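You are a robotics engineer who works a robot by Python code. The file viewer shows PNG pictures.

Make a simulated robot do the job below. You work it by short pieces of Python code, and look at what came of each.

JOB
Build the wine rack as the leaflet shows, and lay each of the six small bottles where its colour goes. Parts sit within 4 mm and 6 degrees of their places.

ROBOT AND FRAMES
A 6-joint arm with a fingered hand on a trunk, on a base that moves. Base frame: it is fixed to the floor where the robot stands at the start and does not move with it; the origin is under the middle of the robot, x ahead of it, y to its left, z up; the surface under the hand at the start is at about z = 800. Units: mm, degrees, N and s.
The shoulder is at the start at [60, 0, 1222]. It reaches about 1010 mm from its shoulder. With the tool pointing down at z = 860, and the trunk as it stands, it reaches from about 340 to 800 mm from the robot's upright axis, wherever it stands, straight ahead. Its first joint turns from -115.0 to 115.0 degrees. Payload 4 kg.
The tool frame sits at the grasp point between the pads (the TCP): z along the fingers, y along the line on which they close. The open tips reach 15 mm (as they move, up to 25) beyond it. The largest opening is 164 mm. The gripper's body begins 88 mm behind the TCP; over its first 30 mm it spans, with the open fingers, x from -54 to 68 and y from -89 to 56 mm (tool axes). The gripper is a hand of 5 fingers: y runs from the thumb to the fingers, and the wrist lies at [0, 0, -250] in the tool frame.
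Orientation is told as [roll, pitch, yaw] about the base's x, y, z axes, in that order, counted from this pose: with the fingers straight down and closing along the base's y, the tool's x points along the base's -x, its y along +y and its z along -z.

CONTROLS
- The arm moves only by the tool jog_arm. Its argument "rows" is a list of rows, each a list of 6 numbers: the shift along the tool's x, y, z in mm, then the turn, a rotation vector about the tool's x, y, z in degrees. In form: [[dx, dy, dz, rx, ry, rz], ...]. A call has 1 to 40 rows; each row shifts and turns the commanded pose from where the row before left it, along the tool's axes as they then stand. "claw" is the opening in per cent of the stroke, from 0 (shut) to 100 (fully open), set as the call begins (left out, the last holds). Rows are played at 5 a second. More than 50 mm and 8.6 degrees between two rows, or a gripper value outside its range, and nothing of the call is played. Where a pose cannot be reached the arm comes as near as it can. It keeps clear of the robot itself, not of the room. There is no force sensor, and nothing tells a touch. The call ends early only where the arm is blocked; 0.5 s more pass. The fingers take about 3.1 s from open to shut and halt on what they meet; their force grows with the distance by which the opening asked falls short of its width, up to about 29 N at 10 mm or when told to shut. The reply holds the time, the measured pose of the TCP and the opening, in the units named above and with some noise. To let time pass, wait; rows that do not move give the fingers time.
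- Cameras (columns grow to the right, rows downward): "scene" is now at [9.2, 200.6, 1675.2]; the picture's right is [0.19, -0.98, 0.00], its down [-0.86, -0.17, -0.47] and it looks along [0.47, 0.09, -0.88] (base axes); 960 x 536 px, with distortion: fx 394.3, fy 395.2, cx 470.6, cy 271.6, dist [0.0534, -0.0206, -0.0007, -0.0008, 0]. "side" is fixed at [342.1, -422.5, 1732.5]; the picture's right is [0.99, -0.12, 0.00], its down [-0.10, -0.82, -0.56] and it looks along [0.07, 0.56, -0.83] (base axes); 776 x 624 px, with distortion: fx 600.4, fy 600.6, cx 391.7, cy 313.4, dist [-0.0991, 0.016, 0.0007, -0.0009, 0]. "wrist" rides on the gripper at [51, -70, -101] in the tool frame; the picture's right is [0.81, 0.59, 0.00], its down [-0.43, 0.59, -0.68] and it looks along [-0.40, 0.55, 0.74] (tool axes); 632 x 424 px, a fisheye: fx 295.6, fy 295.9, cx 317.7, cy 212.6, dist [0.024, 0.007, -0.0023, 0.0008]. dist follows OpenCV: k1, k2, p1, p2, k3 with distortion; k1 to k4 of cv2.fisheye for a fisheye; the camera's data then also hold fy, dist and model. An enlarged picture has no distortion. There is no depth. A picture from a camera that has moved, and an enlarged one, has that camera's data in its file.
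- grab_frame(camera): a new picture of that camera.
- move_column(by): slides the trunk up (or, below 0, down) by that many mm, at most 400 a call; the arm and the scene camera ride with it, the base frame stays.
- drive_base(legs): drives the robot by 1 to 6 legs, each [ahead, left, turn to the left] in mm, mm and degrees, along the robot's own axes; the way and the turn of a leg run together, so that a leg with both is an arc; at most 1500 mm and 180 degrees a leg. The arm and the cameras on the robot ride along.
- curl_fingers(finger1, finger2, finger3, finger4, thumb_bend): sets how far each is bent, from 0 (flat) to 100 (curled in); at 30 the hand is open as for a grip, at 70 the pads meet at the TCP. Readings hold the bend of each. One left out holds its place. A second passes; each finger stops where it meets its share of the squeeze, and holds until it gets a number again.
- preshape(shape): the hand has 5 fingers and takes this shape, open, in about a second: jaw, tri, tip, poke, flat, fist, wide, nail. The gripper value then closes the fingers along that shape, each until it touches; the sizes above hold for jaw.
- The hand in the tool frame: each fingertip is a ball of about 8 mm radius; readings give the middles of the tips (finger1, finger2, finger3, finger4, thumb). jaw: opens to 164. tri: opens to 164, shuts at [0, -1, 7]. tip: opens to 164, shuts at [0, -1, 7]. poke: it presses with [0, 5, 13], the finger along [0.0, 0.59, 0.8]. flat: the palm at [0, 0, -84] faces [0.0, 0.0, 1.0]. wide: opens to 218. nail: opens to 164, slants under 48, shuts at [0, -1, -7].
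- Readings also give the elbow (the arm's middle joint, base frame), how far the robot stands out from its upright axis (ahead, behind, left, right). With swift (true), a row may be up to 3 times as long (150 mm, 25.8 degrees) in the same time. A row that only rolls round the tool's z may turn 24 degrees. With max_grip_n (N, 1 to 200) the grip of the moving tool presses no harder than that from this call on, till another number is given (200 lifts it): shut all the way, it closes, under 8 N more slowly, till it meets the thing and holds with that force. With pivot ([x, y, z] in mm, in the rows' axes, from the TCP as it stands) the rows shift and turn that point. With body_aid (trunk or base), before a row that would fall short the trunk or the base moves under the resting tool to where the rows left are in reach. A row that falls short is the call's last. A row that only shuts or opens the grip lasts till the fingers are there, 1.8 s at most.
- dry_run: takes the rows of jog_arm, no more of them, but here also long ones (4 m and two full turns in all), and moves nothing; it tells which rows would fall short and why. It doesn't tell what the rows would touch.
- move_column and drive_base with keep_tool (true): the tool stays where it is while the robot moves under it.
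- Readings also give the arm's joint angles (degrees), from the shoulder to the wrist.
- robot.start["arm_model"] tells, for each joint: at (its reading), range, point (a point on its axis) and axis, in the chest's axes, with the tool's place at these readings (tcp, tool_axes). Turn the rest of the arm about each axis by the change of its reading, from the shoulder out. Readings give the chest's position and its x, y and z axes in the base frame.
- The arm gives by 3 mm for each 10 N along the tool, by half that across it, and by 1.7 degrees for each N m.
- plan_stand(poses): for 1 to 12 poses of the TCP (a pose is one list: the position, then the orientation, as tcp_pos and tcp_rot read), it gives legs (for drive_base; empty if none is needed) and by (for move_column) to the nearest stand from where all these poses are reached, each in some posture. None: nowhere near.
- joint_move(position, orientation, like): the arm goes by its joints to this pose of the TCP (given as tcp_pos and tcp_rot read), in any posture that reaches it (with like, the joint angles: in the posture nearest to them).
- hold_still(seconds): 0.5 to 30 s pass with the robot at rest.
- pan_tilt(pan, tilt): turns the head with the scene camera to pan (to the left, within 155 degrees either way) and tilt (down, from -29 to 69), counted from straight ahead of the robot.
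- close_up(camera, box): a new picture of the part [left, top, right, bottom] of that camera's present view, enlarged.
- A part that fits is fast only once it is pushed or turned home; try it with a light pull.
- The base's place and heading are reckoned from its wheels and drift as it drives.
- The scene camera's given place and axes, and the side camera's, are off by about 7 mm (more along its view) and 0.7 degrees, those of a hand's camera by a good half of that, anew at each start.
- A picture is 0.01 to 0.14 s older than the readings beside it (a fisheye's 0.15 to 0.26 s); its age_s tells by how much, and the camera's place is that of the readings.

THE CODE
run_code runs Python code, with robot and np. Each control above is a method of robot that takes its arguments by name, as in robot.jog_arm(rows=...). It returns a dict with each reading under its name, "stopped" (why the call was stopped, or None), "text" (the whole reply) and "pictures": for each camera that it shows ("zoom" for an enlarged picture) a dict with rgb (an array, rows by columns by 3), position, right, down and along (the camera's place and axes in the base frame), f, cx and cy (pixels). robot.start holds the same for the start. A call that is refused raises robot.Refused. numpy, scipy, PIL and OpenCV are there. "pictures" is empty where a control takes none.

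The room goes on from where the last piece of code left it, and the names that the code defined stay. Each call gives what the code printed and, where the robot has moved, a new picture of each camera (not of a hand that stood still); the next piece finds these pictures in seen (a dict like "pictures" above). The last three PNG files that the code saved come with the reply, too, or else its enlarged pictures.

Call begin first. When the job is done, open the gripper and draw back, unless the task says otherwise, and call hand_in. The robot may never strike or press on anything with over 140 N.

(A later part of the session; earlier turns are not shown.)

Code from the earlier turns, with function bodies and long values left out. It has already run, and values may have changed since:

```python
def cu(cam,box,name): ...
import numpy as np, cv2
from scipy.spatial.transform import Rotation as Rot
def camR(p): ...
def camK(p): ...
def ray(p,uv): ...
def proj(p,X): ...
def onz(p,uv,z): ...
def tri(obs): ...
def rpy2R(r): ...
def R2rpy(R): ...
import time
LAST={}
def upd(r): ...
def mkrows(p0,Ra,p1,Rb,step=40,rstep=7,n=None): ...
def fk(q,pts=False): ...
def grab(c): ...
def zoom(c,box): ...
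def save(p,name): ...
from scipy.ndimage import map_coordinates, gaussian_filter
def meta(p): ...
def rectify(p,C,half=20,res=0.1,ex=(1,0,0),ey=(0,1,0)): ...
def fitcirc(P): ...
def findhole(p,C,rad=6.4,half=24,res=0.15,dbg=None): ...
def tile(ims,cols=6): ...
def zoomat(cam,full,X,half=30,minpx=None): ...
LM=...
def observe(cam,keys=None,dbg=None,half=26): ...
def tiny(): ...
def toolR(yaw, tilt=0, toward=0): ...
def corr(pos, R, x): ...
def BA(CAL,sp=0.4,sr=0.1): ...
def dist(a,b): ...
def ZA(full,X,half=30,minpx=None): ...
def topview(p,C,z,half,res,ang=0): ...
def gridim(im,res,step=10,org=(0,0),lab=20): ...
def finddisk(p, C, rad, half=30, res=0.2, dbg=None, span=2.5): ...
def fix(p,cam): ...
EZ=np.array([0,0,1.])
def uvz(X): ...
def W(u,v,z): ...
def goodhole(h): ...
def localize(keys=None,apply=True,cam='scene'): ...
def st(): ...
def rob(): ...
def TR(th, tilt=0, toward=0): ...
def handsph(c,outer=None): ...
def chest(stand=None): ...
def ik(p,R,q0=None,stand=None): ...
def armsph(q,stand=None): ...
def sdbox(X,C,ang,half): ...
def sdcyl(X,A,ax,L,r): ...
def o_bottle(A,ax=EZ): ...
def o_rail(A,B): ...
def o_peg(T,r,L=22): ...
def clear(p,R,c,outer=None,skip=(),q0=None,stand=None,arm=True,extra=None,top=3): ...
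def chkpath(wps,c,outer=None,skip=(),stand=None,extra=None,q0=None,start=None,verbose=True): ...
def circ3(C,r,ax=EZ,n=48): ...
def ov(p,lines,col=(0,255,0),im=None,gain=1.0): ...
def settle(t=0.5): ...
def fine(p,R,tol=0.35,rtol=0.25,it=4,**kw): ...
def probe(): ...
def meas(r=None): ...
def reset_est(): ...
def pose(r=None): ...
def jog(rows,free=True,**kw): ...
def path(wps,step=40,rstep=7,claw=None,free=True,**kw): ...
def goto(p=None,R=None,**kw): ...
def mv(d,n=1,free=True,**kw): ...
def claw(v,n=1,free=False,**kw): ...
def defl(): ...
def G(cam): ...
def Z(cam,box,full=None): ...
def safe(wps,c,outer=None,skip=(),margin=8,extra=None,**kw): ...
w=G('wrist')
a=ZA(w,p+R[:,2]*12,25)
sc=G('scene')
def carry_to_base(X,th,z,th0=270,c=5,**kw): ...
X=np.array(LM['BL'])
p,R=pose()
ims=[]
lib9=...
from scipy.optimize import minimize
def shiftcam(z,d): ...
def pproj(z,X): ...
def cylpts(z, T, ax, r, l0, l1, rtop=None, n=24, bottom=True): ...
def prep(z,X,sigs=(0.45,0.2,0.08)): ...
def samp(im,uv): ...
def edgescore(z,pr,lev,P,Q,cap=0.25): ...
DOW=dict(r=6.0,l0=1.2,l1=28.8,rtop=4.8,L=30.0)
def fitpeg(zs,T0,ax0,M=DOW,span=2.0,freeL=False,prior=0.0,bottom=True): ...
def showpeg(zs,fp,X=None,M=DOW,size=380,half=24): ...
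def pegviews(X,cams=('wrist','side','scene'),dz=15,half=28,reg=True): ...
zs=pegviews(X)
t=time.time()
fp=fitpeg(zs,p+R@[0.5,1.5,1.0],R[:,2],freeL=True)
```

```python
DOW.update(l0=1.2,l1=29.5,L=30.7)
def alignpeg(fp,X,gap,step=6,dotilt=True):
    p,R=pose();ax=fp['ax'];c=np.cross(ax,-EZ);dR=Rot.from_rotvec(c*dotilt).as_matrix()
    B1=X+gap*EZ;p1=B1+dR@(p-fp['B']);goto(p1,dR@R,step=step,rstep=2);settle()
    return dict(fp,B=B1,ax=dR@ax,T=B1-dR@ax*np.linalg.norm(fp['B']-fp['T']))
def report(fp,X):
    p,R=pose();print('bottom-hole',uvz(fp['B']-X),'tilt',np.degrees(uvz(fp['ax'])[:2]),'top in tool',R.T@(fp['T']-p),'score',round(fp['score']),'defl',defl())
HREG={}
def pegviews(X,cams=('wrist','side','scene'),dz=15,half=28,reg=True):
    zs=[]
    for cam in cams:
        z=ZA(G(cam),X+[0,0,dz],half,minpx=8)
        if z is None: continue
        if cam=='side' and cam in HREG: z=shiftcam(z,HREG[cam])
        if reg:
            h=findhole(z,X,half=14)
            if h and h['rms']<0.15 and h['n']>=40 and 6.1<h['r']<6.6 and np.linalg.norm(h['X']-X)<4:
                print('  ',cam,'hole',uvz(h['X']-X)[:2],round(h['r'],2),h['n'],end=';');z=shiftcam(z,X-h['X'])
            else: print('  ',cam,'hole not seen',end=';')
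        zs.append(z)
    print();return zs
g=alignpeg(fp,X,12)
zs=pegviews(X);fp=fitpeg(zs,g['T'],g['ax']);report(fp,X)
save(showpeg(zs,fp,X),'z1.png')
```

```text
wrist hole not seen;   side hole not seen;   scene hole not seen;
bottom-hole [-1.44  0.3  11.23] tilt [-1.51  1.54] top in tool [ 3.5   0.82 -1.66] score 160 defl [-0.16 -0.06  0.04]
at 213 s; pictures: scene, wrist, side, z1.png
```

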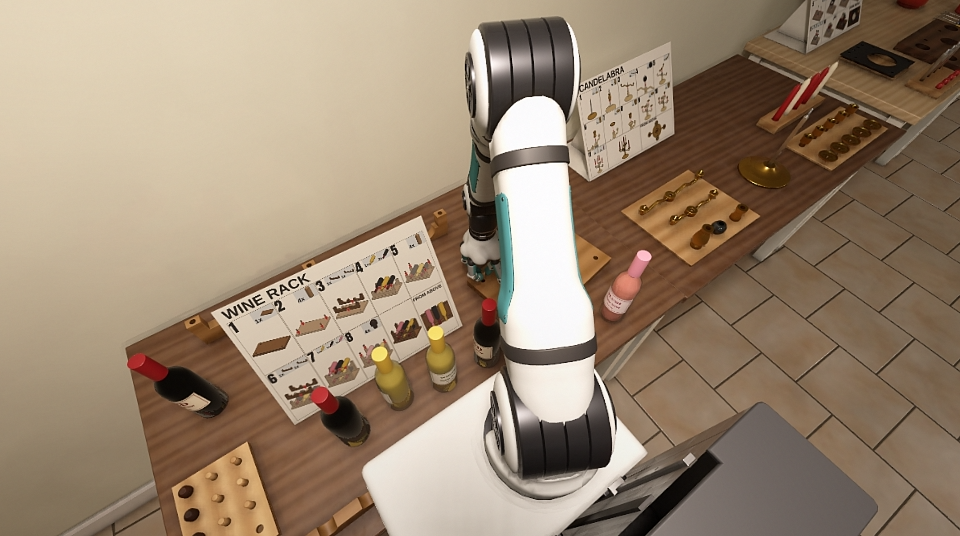

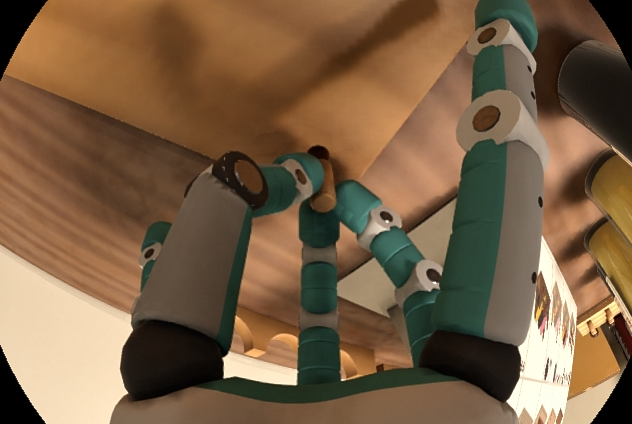

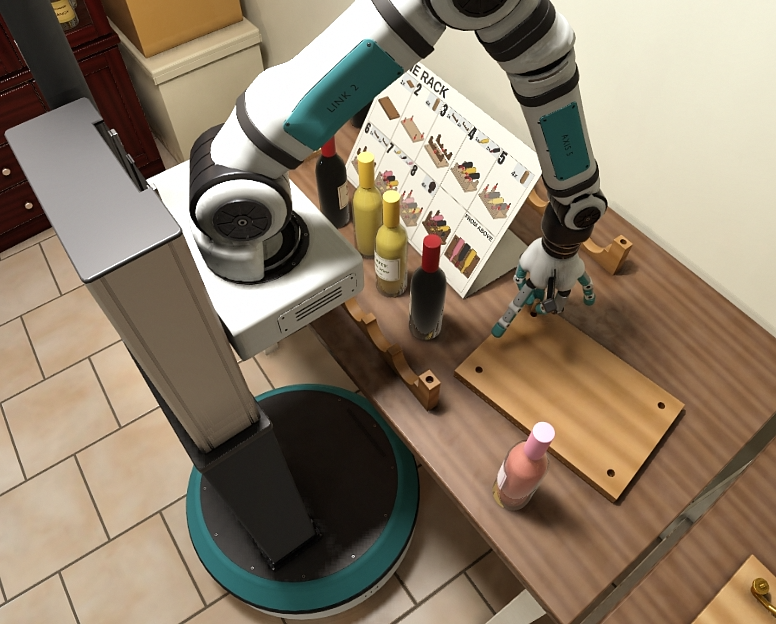

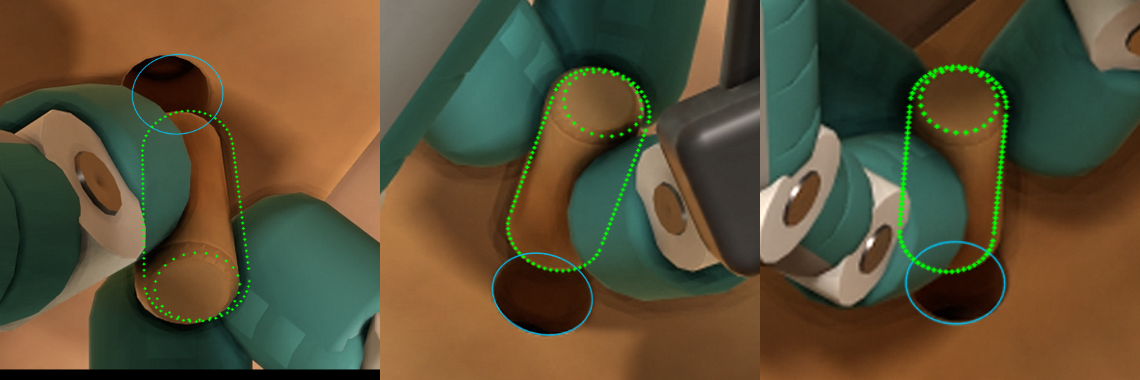

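```python
lib10=r'''
def reghole(z,X,rad=6.36,span=4.0,res=0.1):
    half=rad+span+2;im=rectify(z,X,half,res).astype(np.float32);n=(len(im)-1)//2
    g=gaussian_filter(np.log(im[...,0]+12),1.0);wood=((im[...,0]>im[...,1]*1.15)&(im[...,0]>im[...,2]*1.3)).astype(np.float32)
    th=np.linspace(0,2*np.pi,90,endpoint=False);U=np.c_[np.cos(th),np.sin(th)]
    def sc_(c,d):
        c=np.atleast_2d(c)[:,None,:];f=lambda I,r:map_coordinates(I,[(c[...,1]+U[:,1]*r)/res+n,(c[...,0]+U[:,0]*r)/res+n],order=1)
        return np.clip(f(g,rad+d)-f(g,rad-d),0,0.9)*f(wood,rad+0.8)*f(wood,rad-0.8)
    gr=np.arange(-span,span+.01,0.2);C=np.array(np.meshgrid(gr,gr)).reshape(2,-1).T
    c=C[(sc_(C,0.35)**2).sum(1).argmax()]
    gr=np.arange(-.4,.41,0.03);C=c+np.array(np.meshgrid(gr,gr)).reshape(2,-1).T
    c=C[(sc_(C,0.13)**2).sum(1).argmax()]
    return X+np.r_[c,0],int((sc_(c,0.3)[0]>0.3).sum())
def pegviews(X,cams=('wrist','side','scene'),dz=15,half=30,reg=True):
    zs=[]
    for cam in cams:
        z=ZA(G(cam),X+[0,0,dz],half,minpx=8)
        if z is None: continue
        if reg:
            Y,n=reghole(z,X);print('  ',cam,'hole',uvz(Y-X)[:2],n,end=';')
            if n>=22: z=shiftcam(z,X-Y)
            elif cam!='side': continue
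        zs.append(z)
    print();return zs
'''
open('lib10.py','w').write(lib10); exec(lib10)
zs=pegviews(X);fp=fitpeg(zs,g['T'],g['ax']);report(fp,X)
save(showpeg(zs,fp,X),'z1.png')
```

```text
wrist hole [1.19 1.25] 38;   side hole [-0.04  0.08] 41;   scene hole [0.75 0.08] 49;
bottom-hole [-1.28 -0.19 11.28] tilt [0.27 0.82] top in tool [ 3.81  1.55 -1.71] score 234 defl [-0.16 -0.06  0.04]
at 213 s; pictures: z1.png
```

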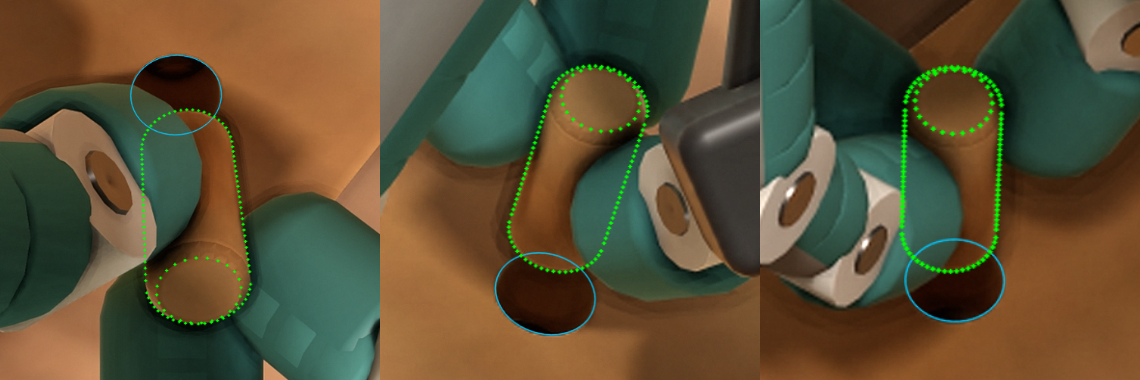

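```python
g=alignpeg(fp,X,3.5,step=4)
zs=pegviews(X);fp=fitpeg(zs,g['T'],g['ax']);report(fp,X)
save(showpeg(zs,fp,X),'z1.png')
```

```text
wrist hole [0.99 1.1 ] 24;   side hole [-0.07  0.03] 32;   scene hole [0.81 0.09] 27;
bottom-hole [-0.11  0.4   2.62] tilt [-0.49  0.05] top in tool [ 3.27  1.68 -0.79] score 220 defl [-0.83  0.22 -0.6 ]
at 214 s; pictures: scene, wrist, side, z1.png
```

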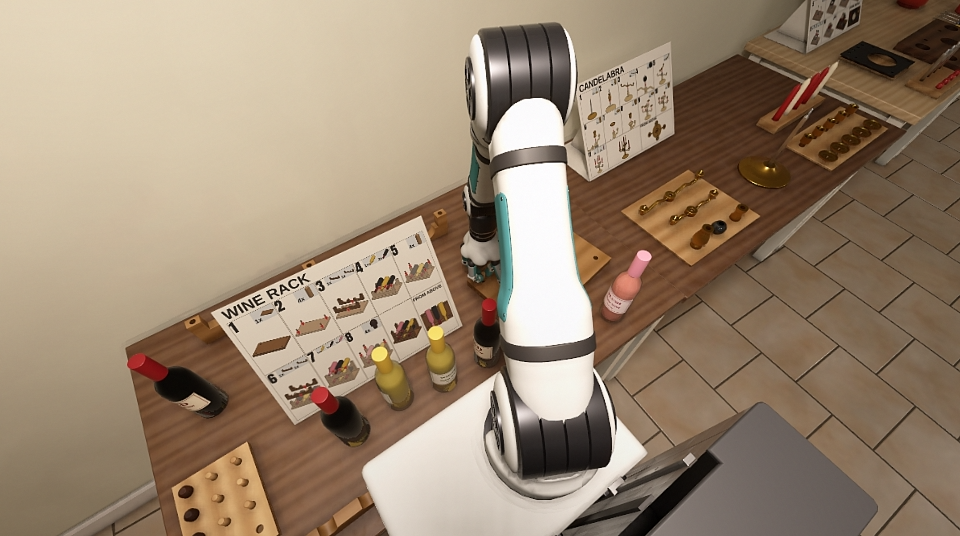

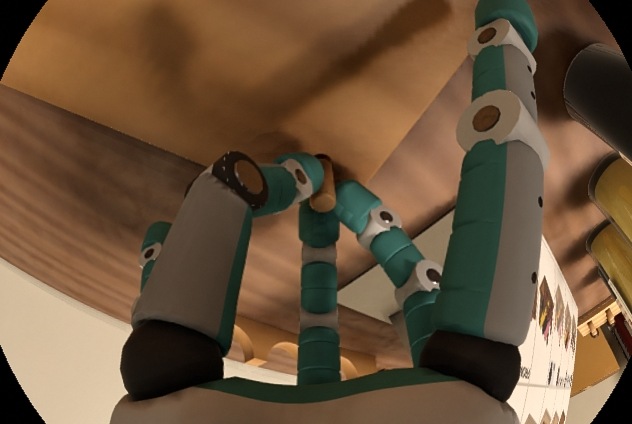

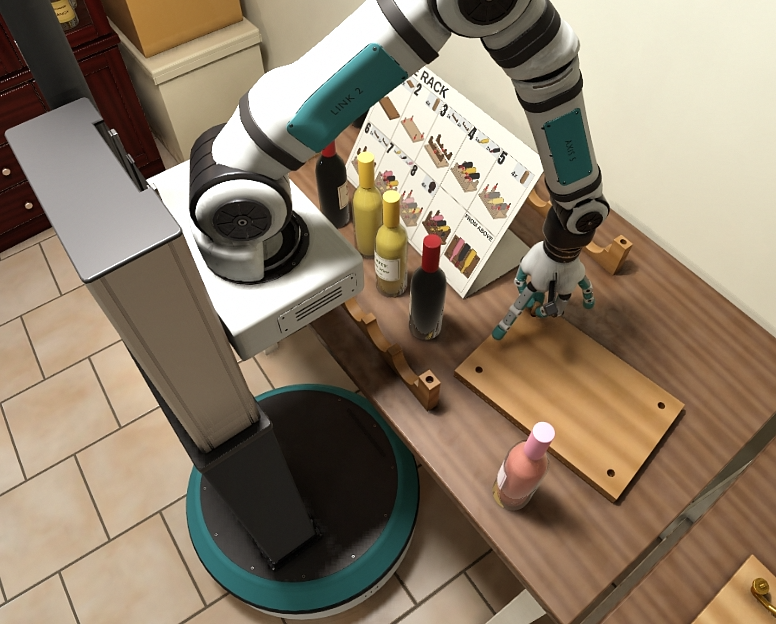

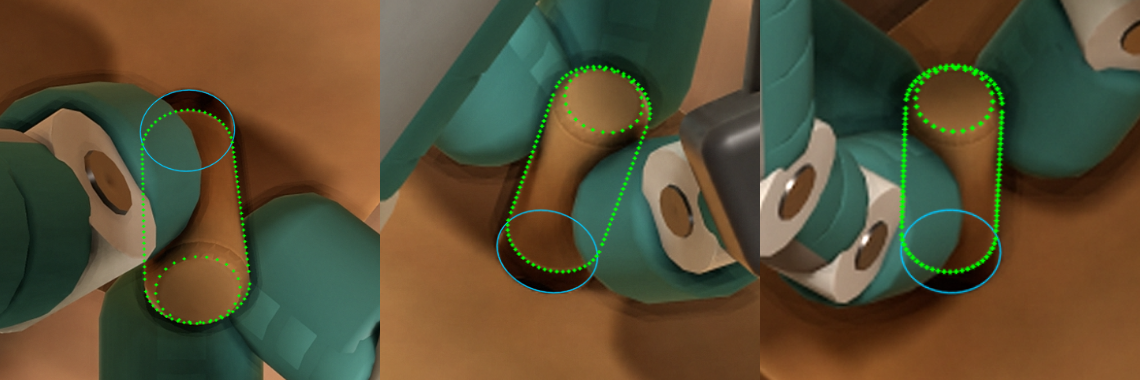

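```python
def pegtop(X,h,cams=('side','scene'),M=DOW,shifts=None,show=None):
    zs=[]
    for cam in cams:
        z=ZA(G(cam),X+[0,0,h*0.6],28,minpx=8)
        if shifts and cam in shifts: z=shiftcam(z,shifts[cam])
        zs.append(z)
    M2=dict(M,l1=min(h,M['l1']),L=min(h,M['L']))
    f=fitpeg(zs,X+h*EZ,-EZ,M2,span=3,bottom=False)
    print('top-hole',uvz(f['T']-X),'tilt',np.degrees(uvz(f['ax'])[:2]),'score',round(f['score']),'defl',defl())
    if show is not None: show.append(showpeg(zs,f,X,M2,size=300))
    return f
SH={'scene':-W(0.8,0.08,0)};ims=[]
mv(W(0.1,-0.3,-7),5,free=False);settle();f=pegtop(X,26.5,shifts=SH,show=ims)
if f['T'][2]-X[2]<28:
    mv(W(0,0,-5),4,free=False);settle();f=pegtop(X,21.5,shifts=SH,show=ims)
save(tile(ims,2),'z1.png');print(LAST['fingertips'])
```

```text
top-hole [ 0.71  0.32 26.24] tilt [1.44 3.86] score 123 defl [-0.52  0.63 -0.4 ]
top-hole [ 0.54  0.76 21.49] tilt [0.18 4.95] score 124 defl [-1.86  1.29 -0.1 ]
[[100.1, -32.3, -0.4], [6.6, 9.6, 5.8], [-6.1, 8.5, 5.7], [-88.5, -29.0, 4.2], [-0.4, -11.1, 5.9]]
at 218 s; pictures: scene, wrist, side, z1.png
```

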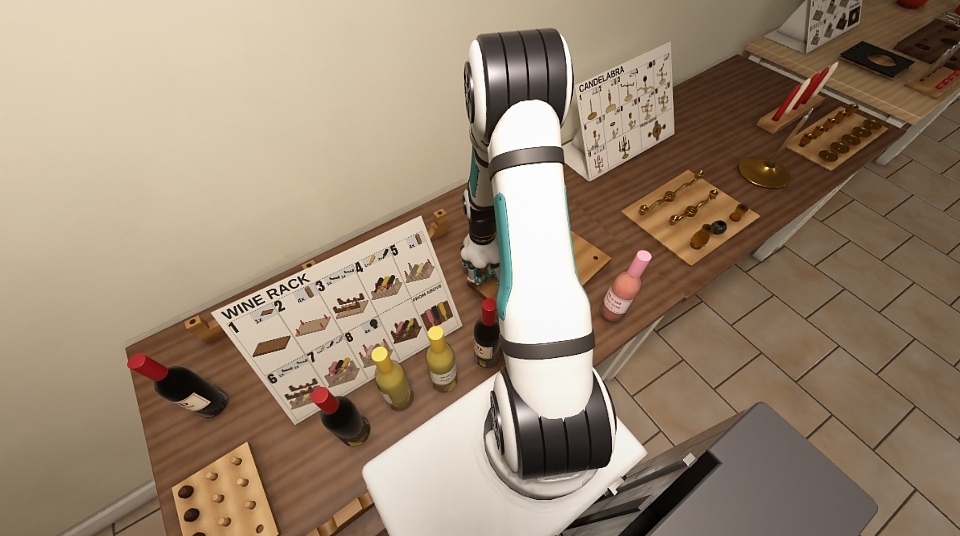

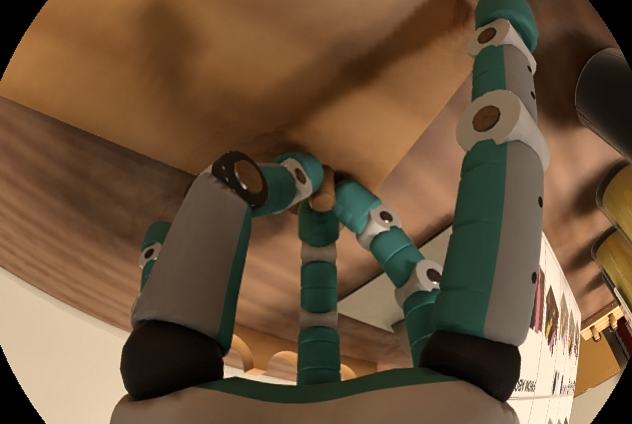

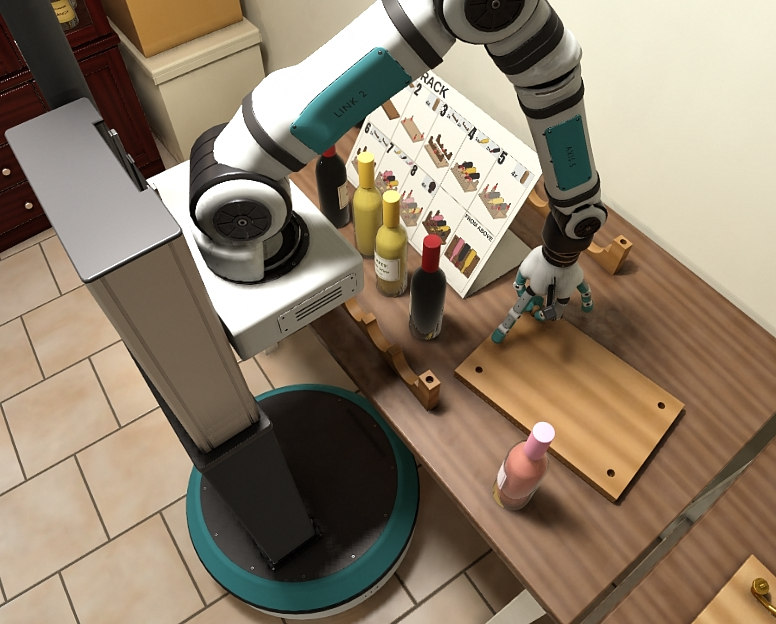

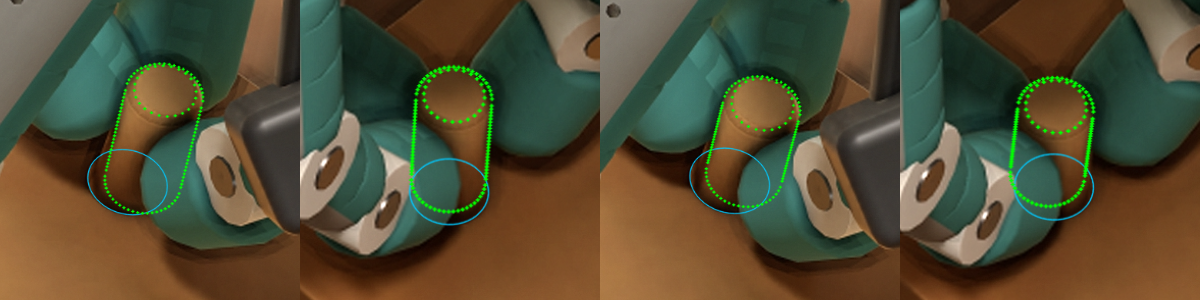

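```python
def basecheck(cam='side',keys=('FL','FR','BL','BR')):
    f=G(cam);out={}
    for k in keys:
        z=ZA(f,LM[k],30,minpx=8)
        if z is None: continue
        h=findhole(z,LM[k],half=20)
        if goodhole(h): out[k]=uvz(h['X']-LM[k])[:2]
    print(cam,out);return out
basecheck()
z=ZA(G('side'),X+[0,0,10],20,minpx=8);a=ov(z,[circ3(X,6.35)],gain=1.6)
z=ZA(G('wrist'),X+[0,0,10],20,minpx=8);b=ov(z,[circ3(X+W(1,1.1,0),6.35)],gain=1.8)
save(tile([a,b],2),'z1.png')
```

```text
side {'FL': array([-0.05, -0.01]), 'FR': array([0.02, 0.  ]), 'BR': array([-0.02,  0.05])}
at 218 s; pictures: z1.png
```

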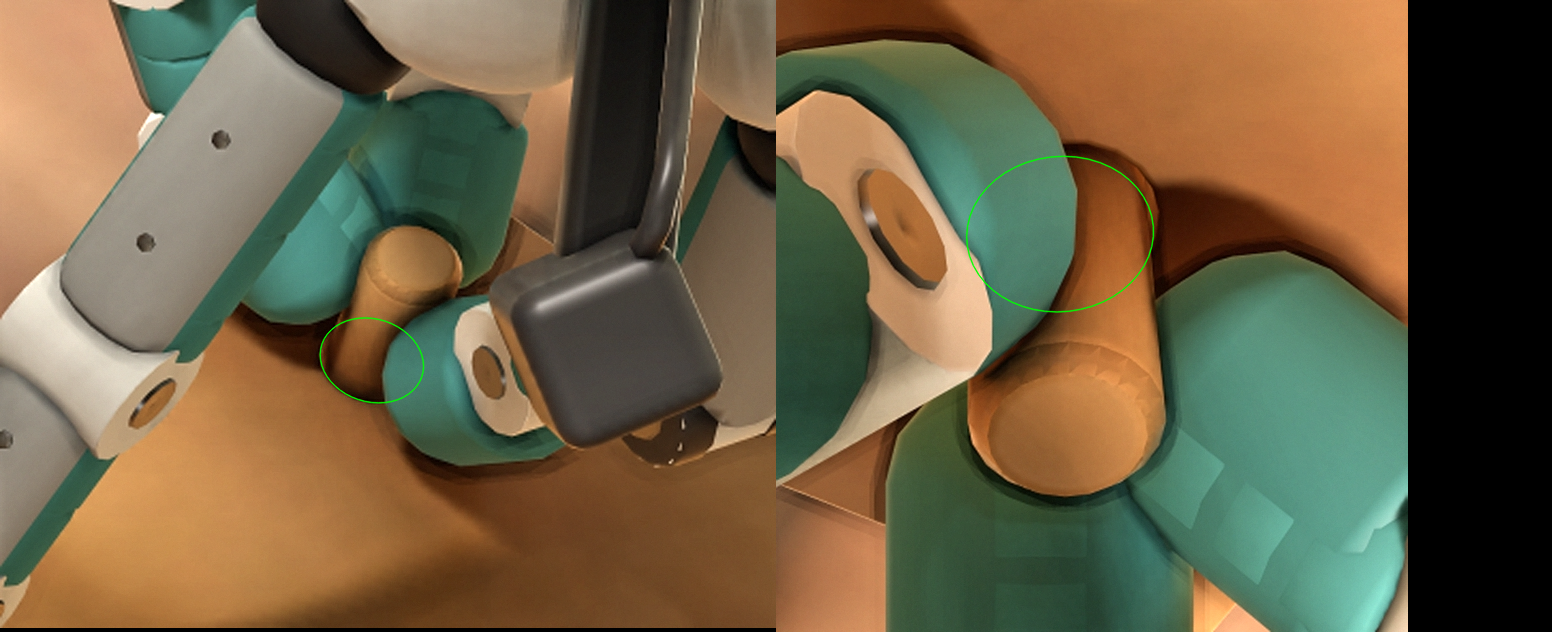

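```python
mv(W(0,0,-3),3,free=False);settle();ims=[];f=pegtop(X,18.5,shifts=SH,show=ims)
claw(18,2);print(LAST['fingertips']);mv([0,0,40],5);settle()
f=pegtop(X,17,shifts=SH,show=ims)
z=ZA(G('side'),X+[0,0,10],20,minpx=8);a=ov(z,[circ3(X,6.35)],gain=1.4)
save(tile(ims,2),'z1.png');save(a,'z2.png')
```

```text
top-hole [ 0.44 -0.68 18.52] tilt [1.09 7.83] score 127 defl [-1.33 -0.17 -0.2 ]
[[113.2, -37.5, -11.6], [12.6, 18.8, 5.5], [-13.4, 17.8, 5.9], [-111.9, -35.8, -10.5], [-0.1, -21.8, 7.4]]
top-hole [ 0.21 -0.22 14.61] tilt [-0.71  2.55] score 148 defl [-0.74  0.25 -1.36]
at 223 s; pictures: scene, wrist, side, z1.png, z2.png
```

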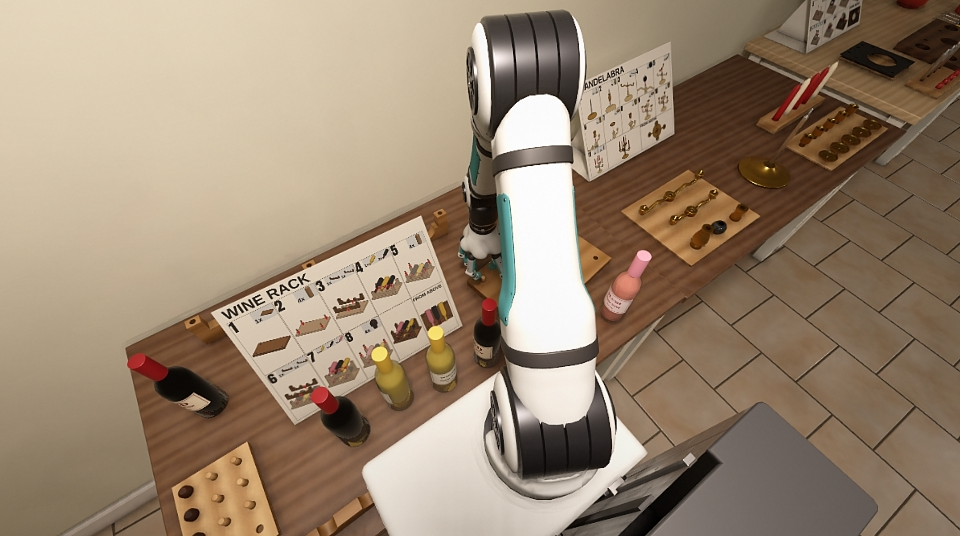

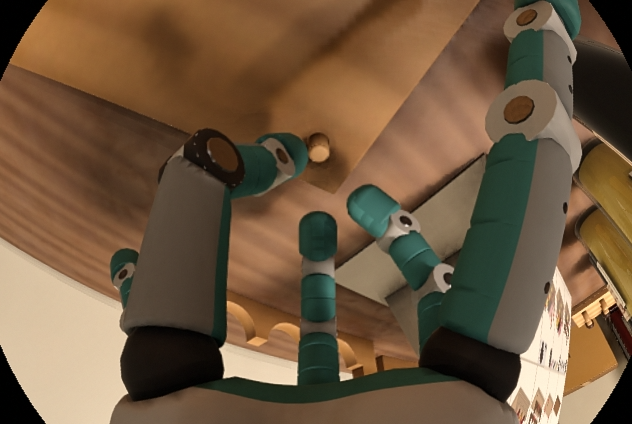

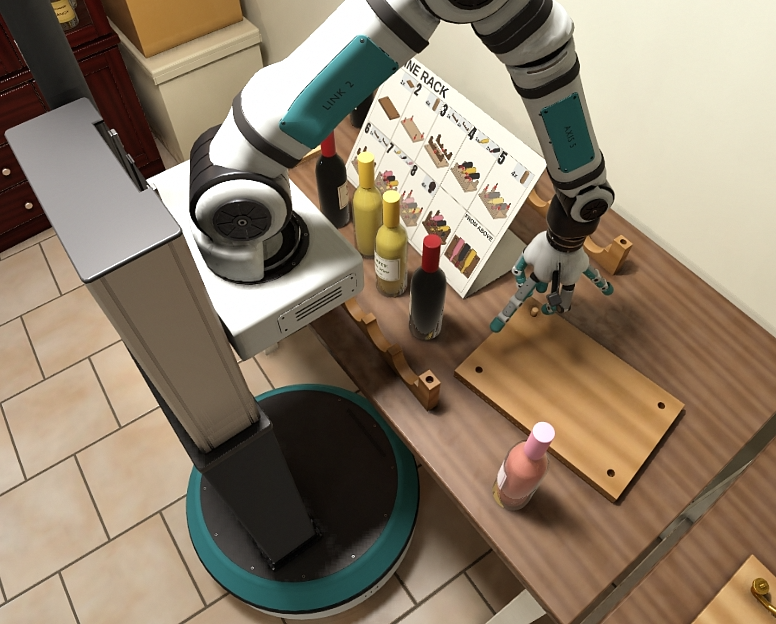

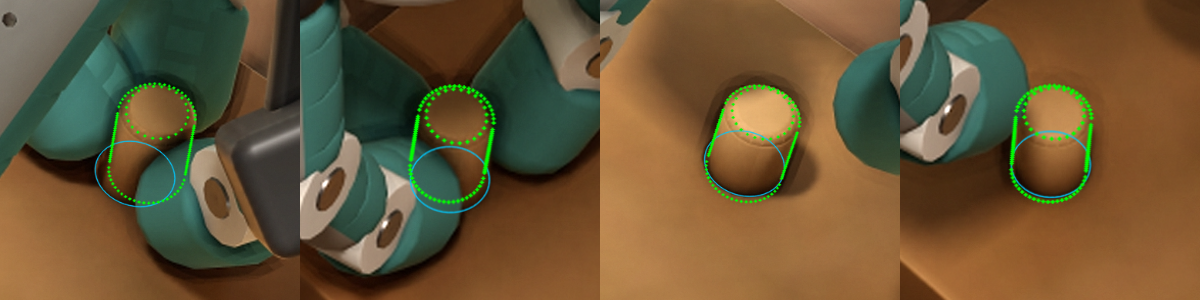

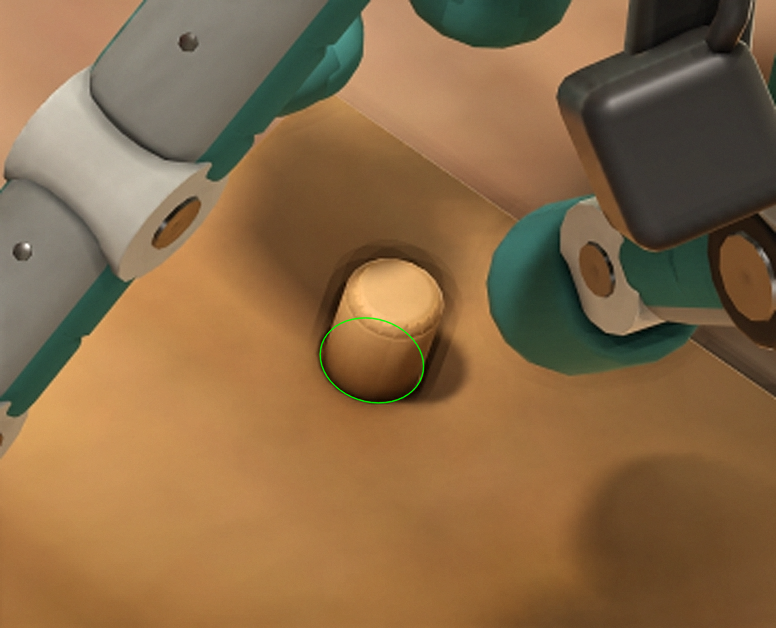

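```python
Rb=TR(345)
def pulltest(X,R,h=15,ims=None,n=2):
    goto(X+[0,0,h+20],R,step=15);goto(X+[0,0,h+2.5],R,step=6);claw(0,8,max_grip_n=n);print(LAST['grip_width'],LAST['fingertips'])
    mv([0,0,4],4,free=False);settle();f=pegtop(X,h+2,shifts=SH,show=ims);return f
ims=[];f=pulltest(X,Rb,ims=ims);basecheck()
save(tile(ims,2),'z1.png')
```

```text
5.1 [[110.1, -35.8, -7.9], [6.5, 9.2, 7.0], [-6.8, 10.2, 7.3], [-105.8, -34.3, -5.9], [0.5, -12.8, 8.5]]
top-hole [ 0.9   0.48 17.35] tilt [-0.72 -0.63] score 113 defl [-0.14  0.43 -0.51]
side {'FL': array([-0.03, -0.01]), 'FR': array([ 0.03, -0.  ]), 'BR': array([-0.01,  0.05])}
at 229 s; pictures: scene, wrist, side, z1.png
```

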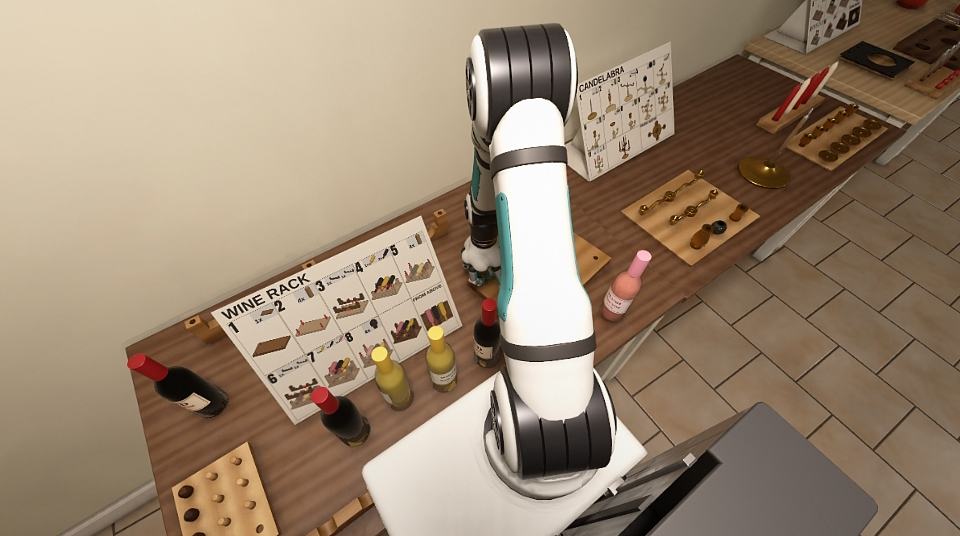

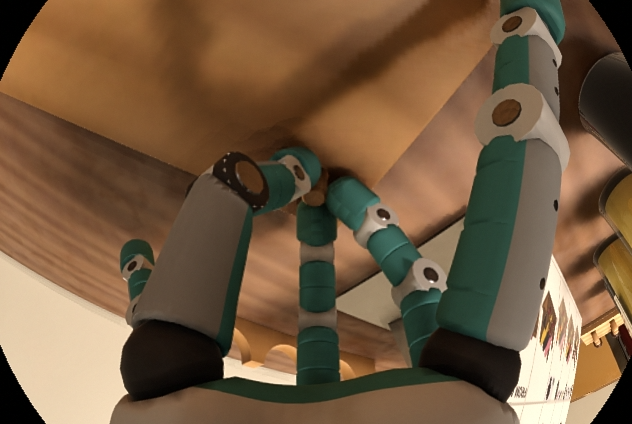

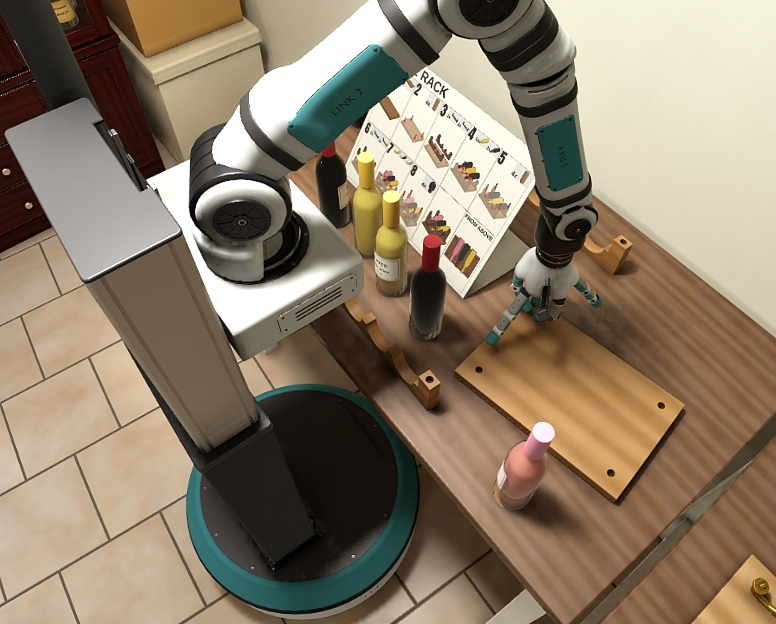

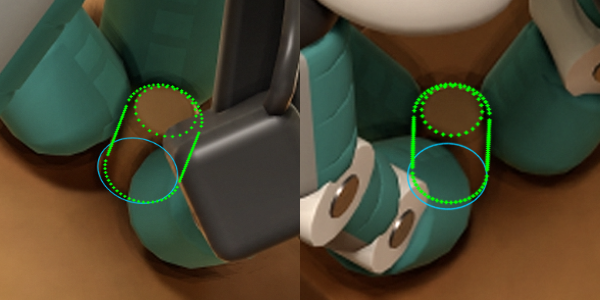

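```python
mv([0,0,-3],3,free=False);claw(18,2,max_grip_n=200);mv([0,0,60],6)
r=upd(robot.preshape(shape='poke'));settle();print(r['fingertips'],r['bend'],r['grip_width'],LAST['fingertips'])
p,R=pose();sd=G('side');save(ZA(sd,p-R[:,2]*20,90),'z1.png')
```

```text
[[23.8, -7.6, -31.9], [15.1, 20.0, -29.8], [-15.3, 20.1, -30.0], [-23.1, -7.3, -28.2], [0.1, 6.5, 4.0]] [76.0, 76.0, 76.0, 75.0, 83.0] 0.0 [[25.8, -8.2, -32.4], [15.7, 21.8, -30.7], [-15.3, 21.8, -31.0], [-26.0, -9.2, -32.1], [0.5, 1.3, 6.1]]
at 235 s; pictures: scene, wrist, side, z1.png
```

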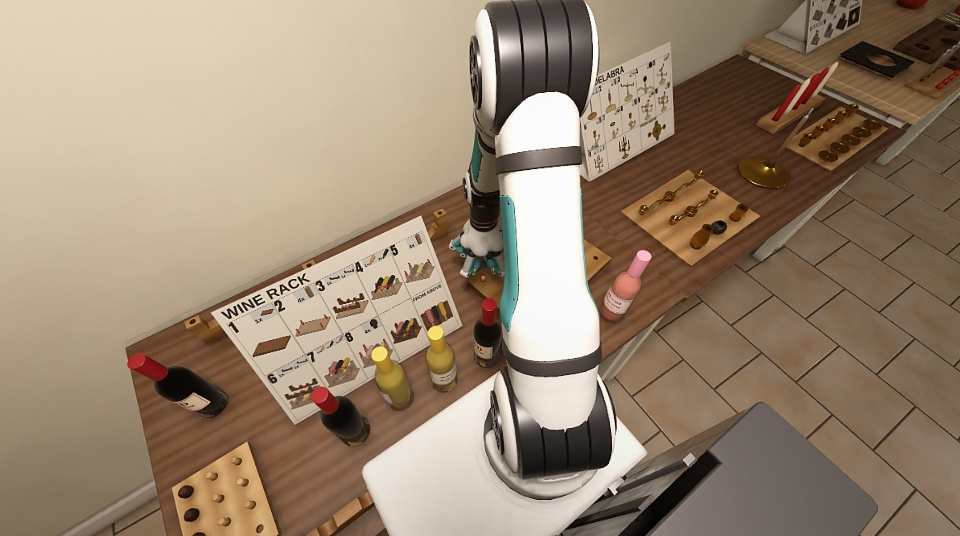

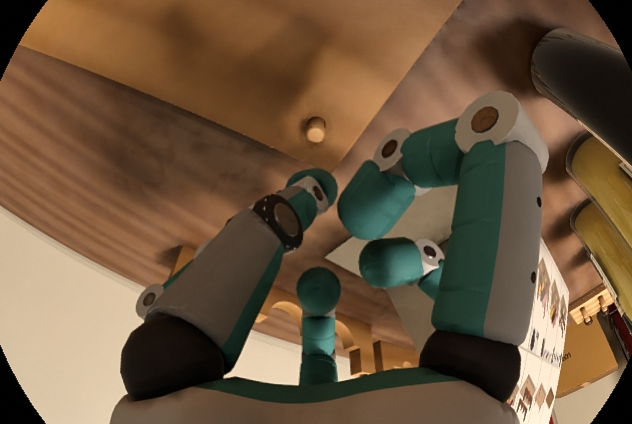

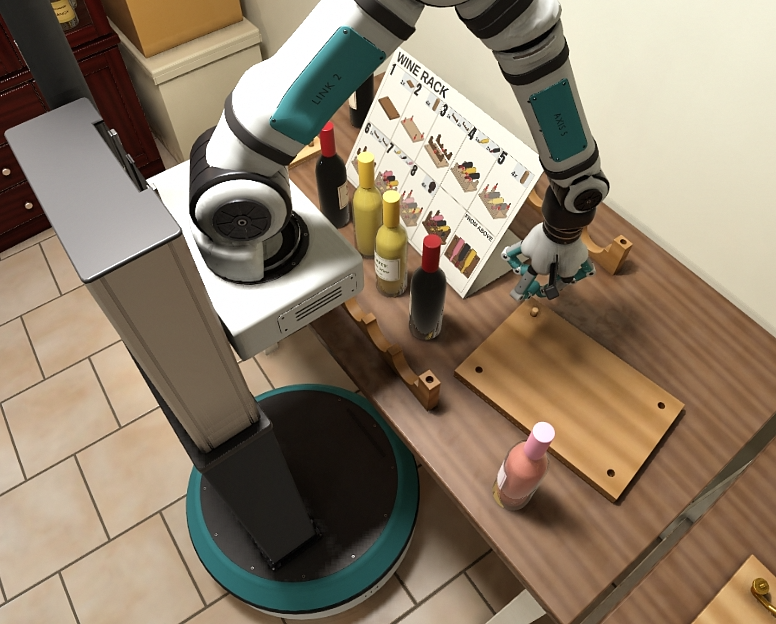

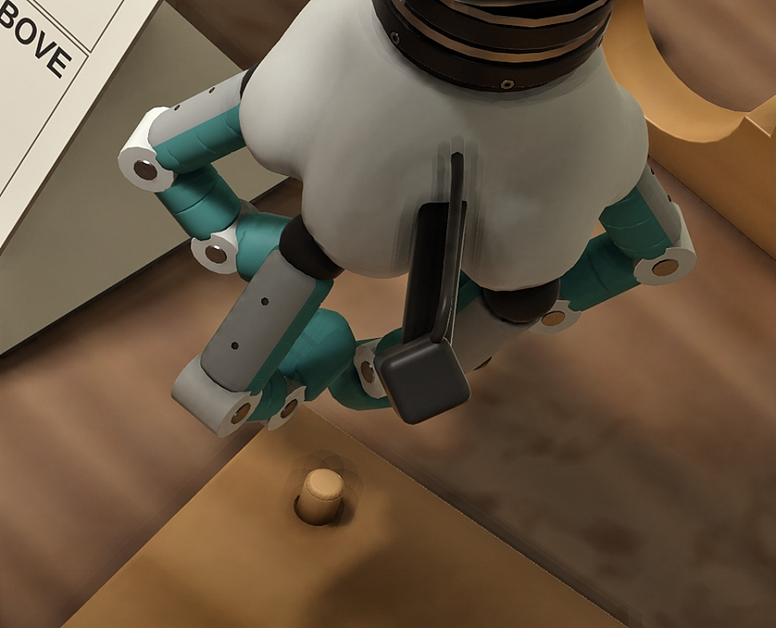

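```python
settle(1);tt=np.array(LAST['fingertips'][4]);print(tt)
tg=X+[0,0,15]-Rb@[tt[0],tt[1],14]
goto(tg+[0,0,8],Rb,step=12);settle();ims=[ZA(G('side'),X+[0,0,15],30,minpx=8)['rgb']]
goto(tg,Rb,step=4,free=False);print(defl(),LAST['fingertips'][4])
for i in range(6):
    mv([0,0,-3],2,free=False);e=defl();print(i,e,LAST['fingertips'][4],LAST['stopped'])
    if e[2]>8 or LAST['stopped']: break
ims.append(ZA(G('side'),X+[0,0,15],30,minpx=8)['rgb'])
goto(tg+[0,0,10],Rb,step=6,free=False);mv([0,0,35],3);settle()
ims.append(ZA(G('side'),X+[0,0,15],30,minpx=8)['rgb'])
f=pegtop(X,15,shifts=SH);basecheck()
save(cv2.resize(tile(ims,3),None,fx=0.6,fy=0.6),'z1.png')
```

```text
[0.5 1.3 6.1]
[ 0.38 -0.31  1.97] [-0.3, 3.2, 5.1]
0 [ 0.48 -0.95  3.67] [-0.3, 3.2, 5.1] None
1 [ 0.65 -1.05  6.77] [0.1, 1.6, 6.5] None
2 [ 1.79 -0.67 10.27] [0.0, 2.8, 4.7] None
top-hole [-0.23  0.48 14.83] tilt [ 0.28 -0.03] score 143 defl [-1.56  0.33 -0.34]
side {'FL': array([-0.  ,  0.03]), 'FR': array([ 0.06, -0.  ]), 'BR': array([0.04, 0.05])}
at 244 s; pictures: scene, wrist, side, z1.png
```

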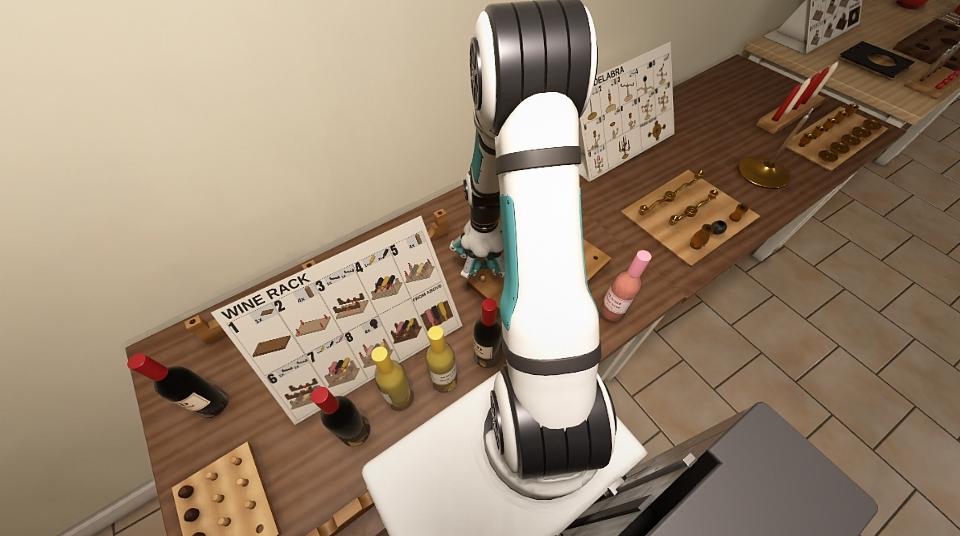

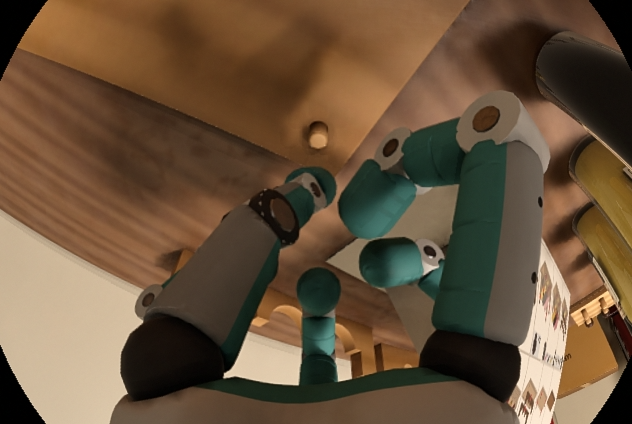

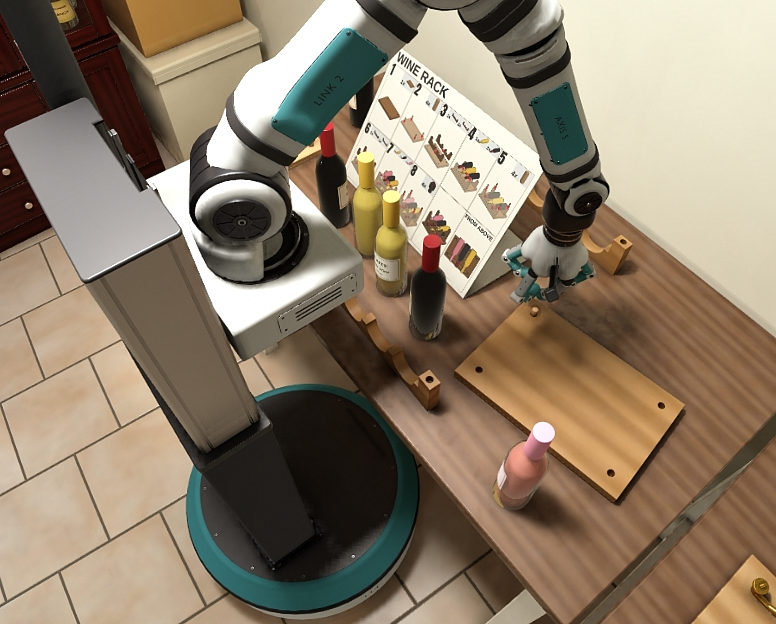

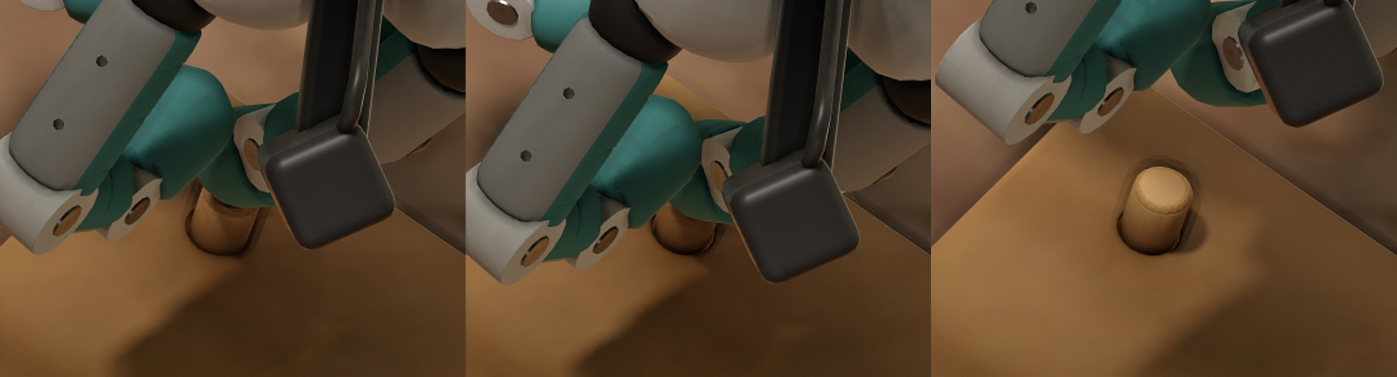

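```python
mv([0,0,20],2);upd(robot.preshape(shape='tri'));claw(18,3)
ims=[];f=pulltest(X,Rb,ims=ims,n=2);basecheck()
mv([0,0,3],3,free=False);settle();f=pegtop(X,17,shifts=SH,show=ims);print(LAST['fingertips'])
save(tile(ims,2),'z1.png')
```

```text
6.0 [[106.1, -34.4, -3.7], [6.8, 9.3, 6.8], [-6.8, 9.5, 7.2], [-106.1, -35.0, -4.4], [-0.1, -13.2, 6.8]]
top-hole [-0.05  0.26 17.37] tilt [0.55 1.09] score 118 defl [ 0.2   0.12 -0.96]
side {'FL': array([-0.  ,  0.02]), 'FR': array([ 0.07, -0.01]), 'BR': array([0.04, 0.05])}
top-hole [-0.26 -0.77 19.75] tilt [4.13 4.62] score 112 defl [-0.55 -1.17 -0.46]
[[106.1, -34.4, -3.7], [6.8, 9.3, 6.8], [-7.0, 9.5, 7.4], [-106.1, -35.0, -4.4], [-0.1, -13.2, 6.8]]
at 258 s; pictures: scene, wrist, side, z1.png
```

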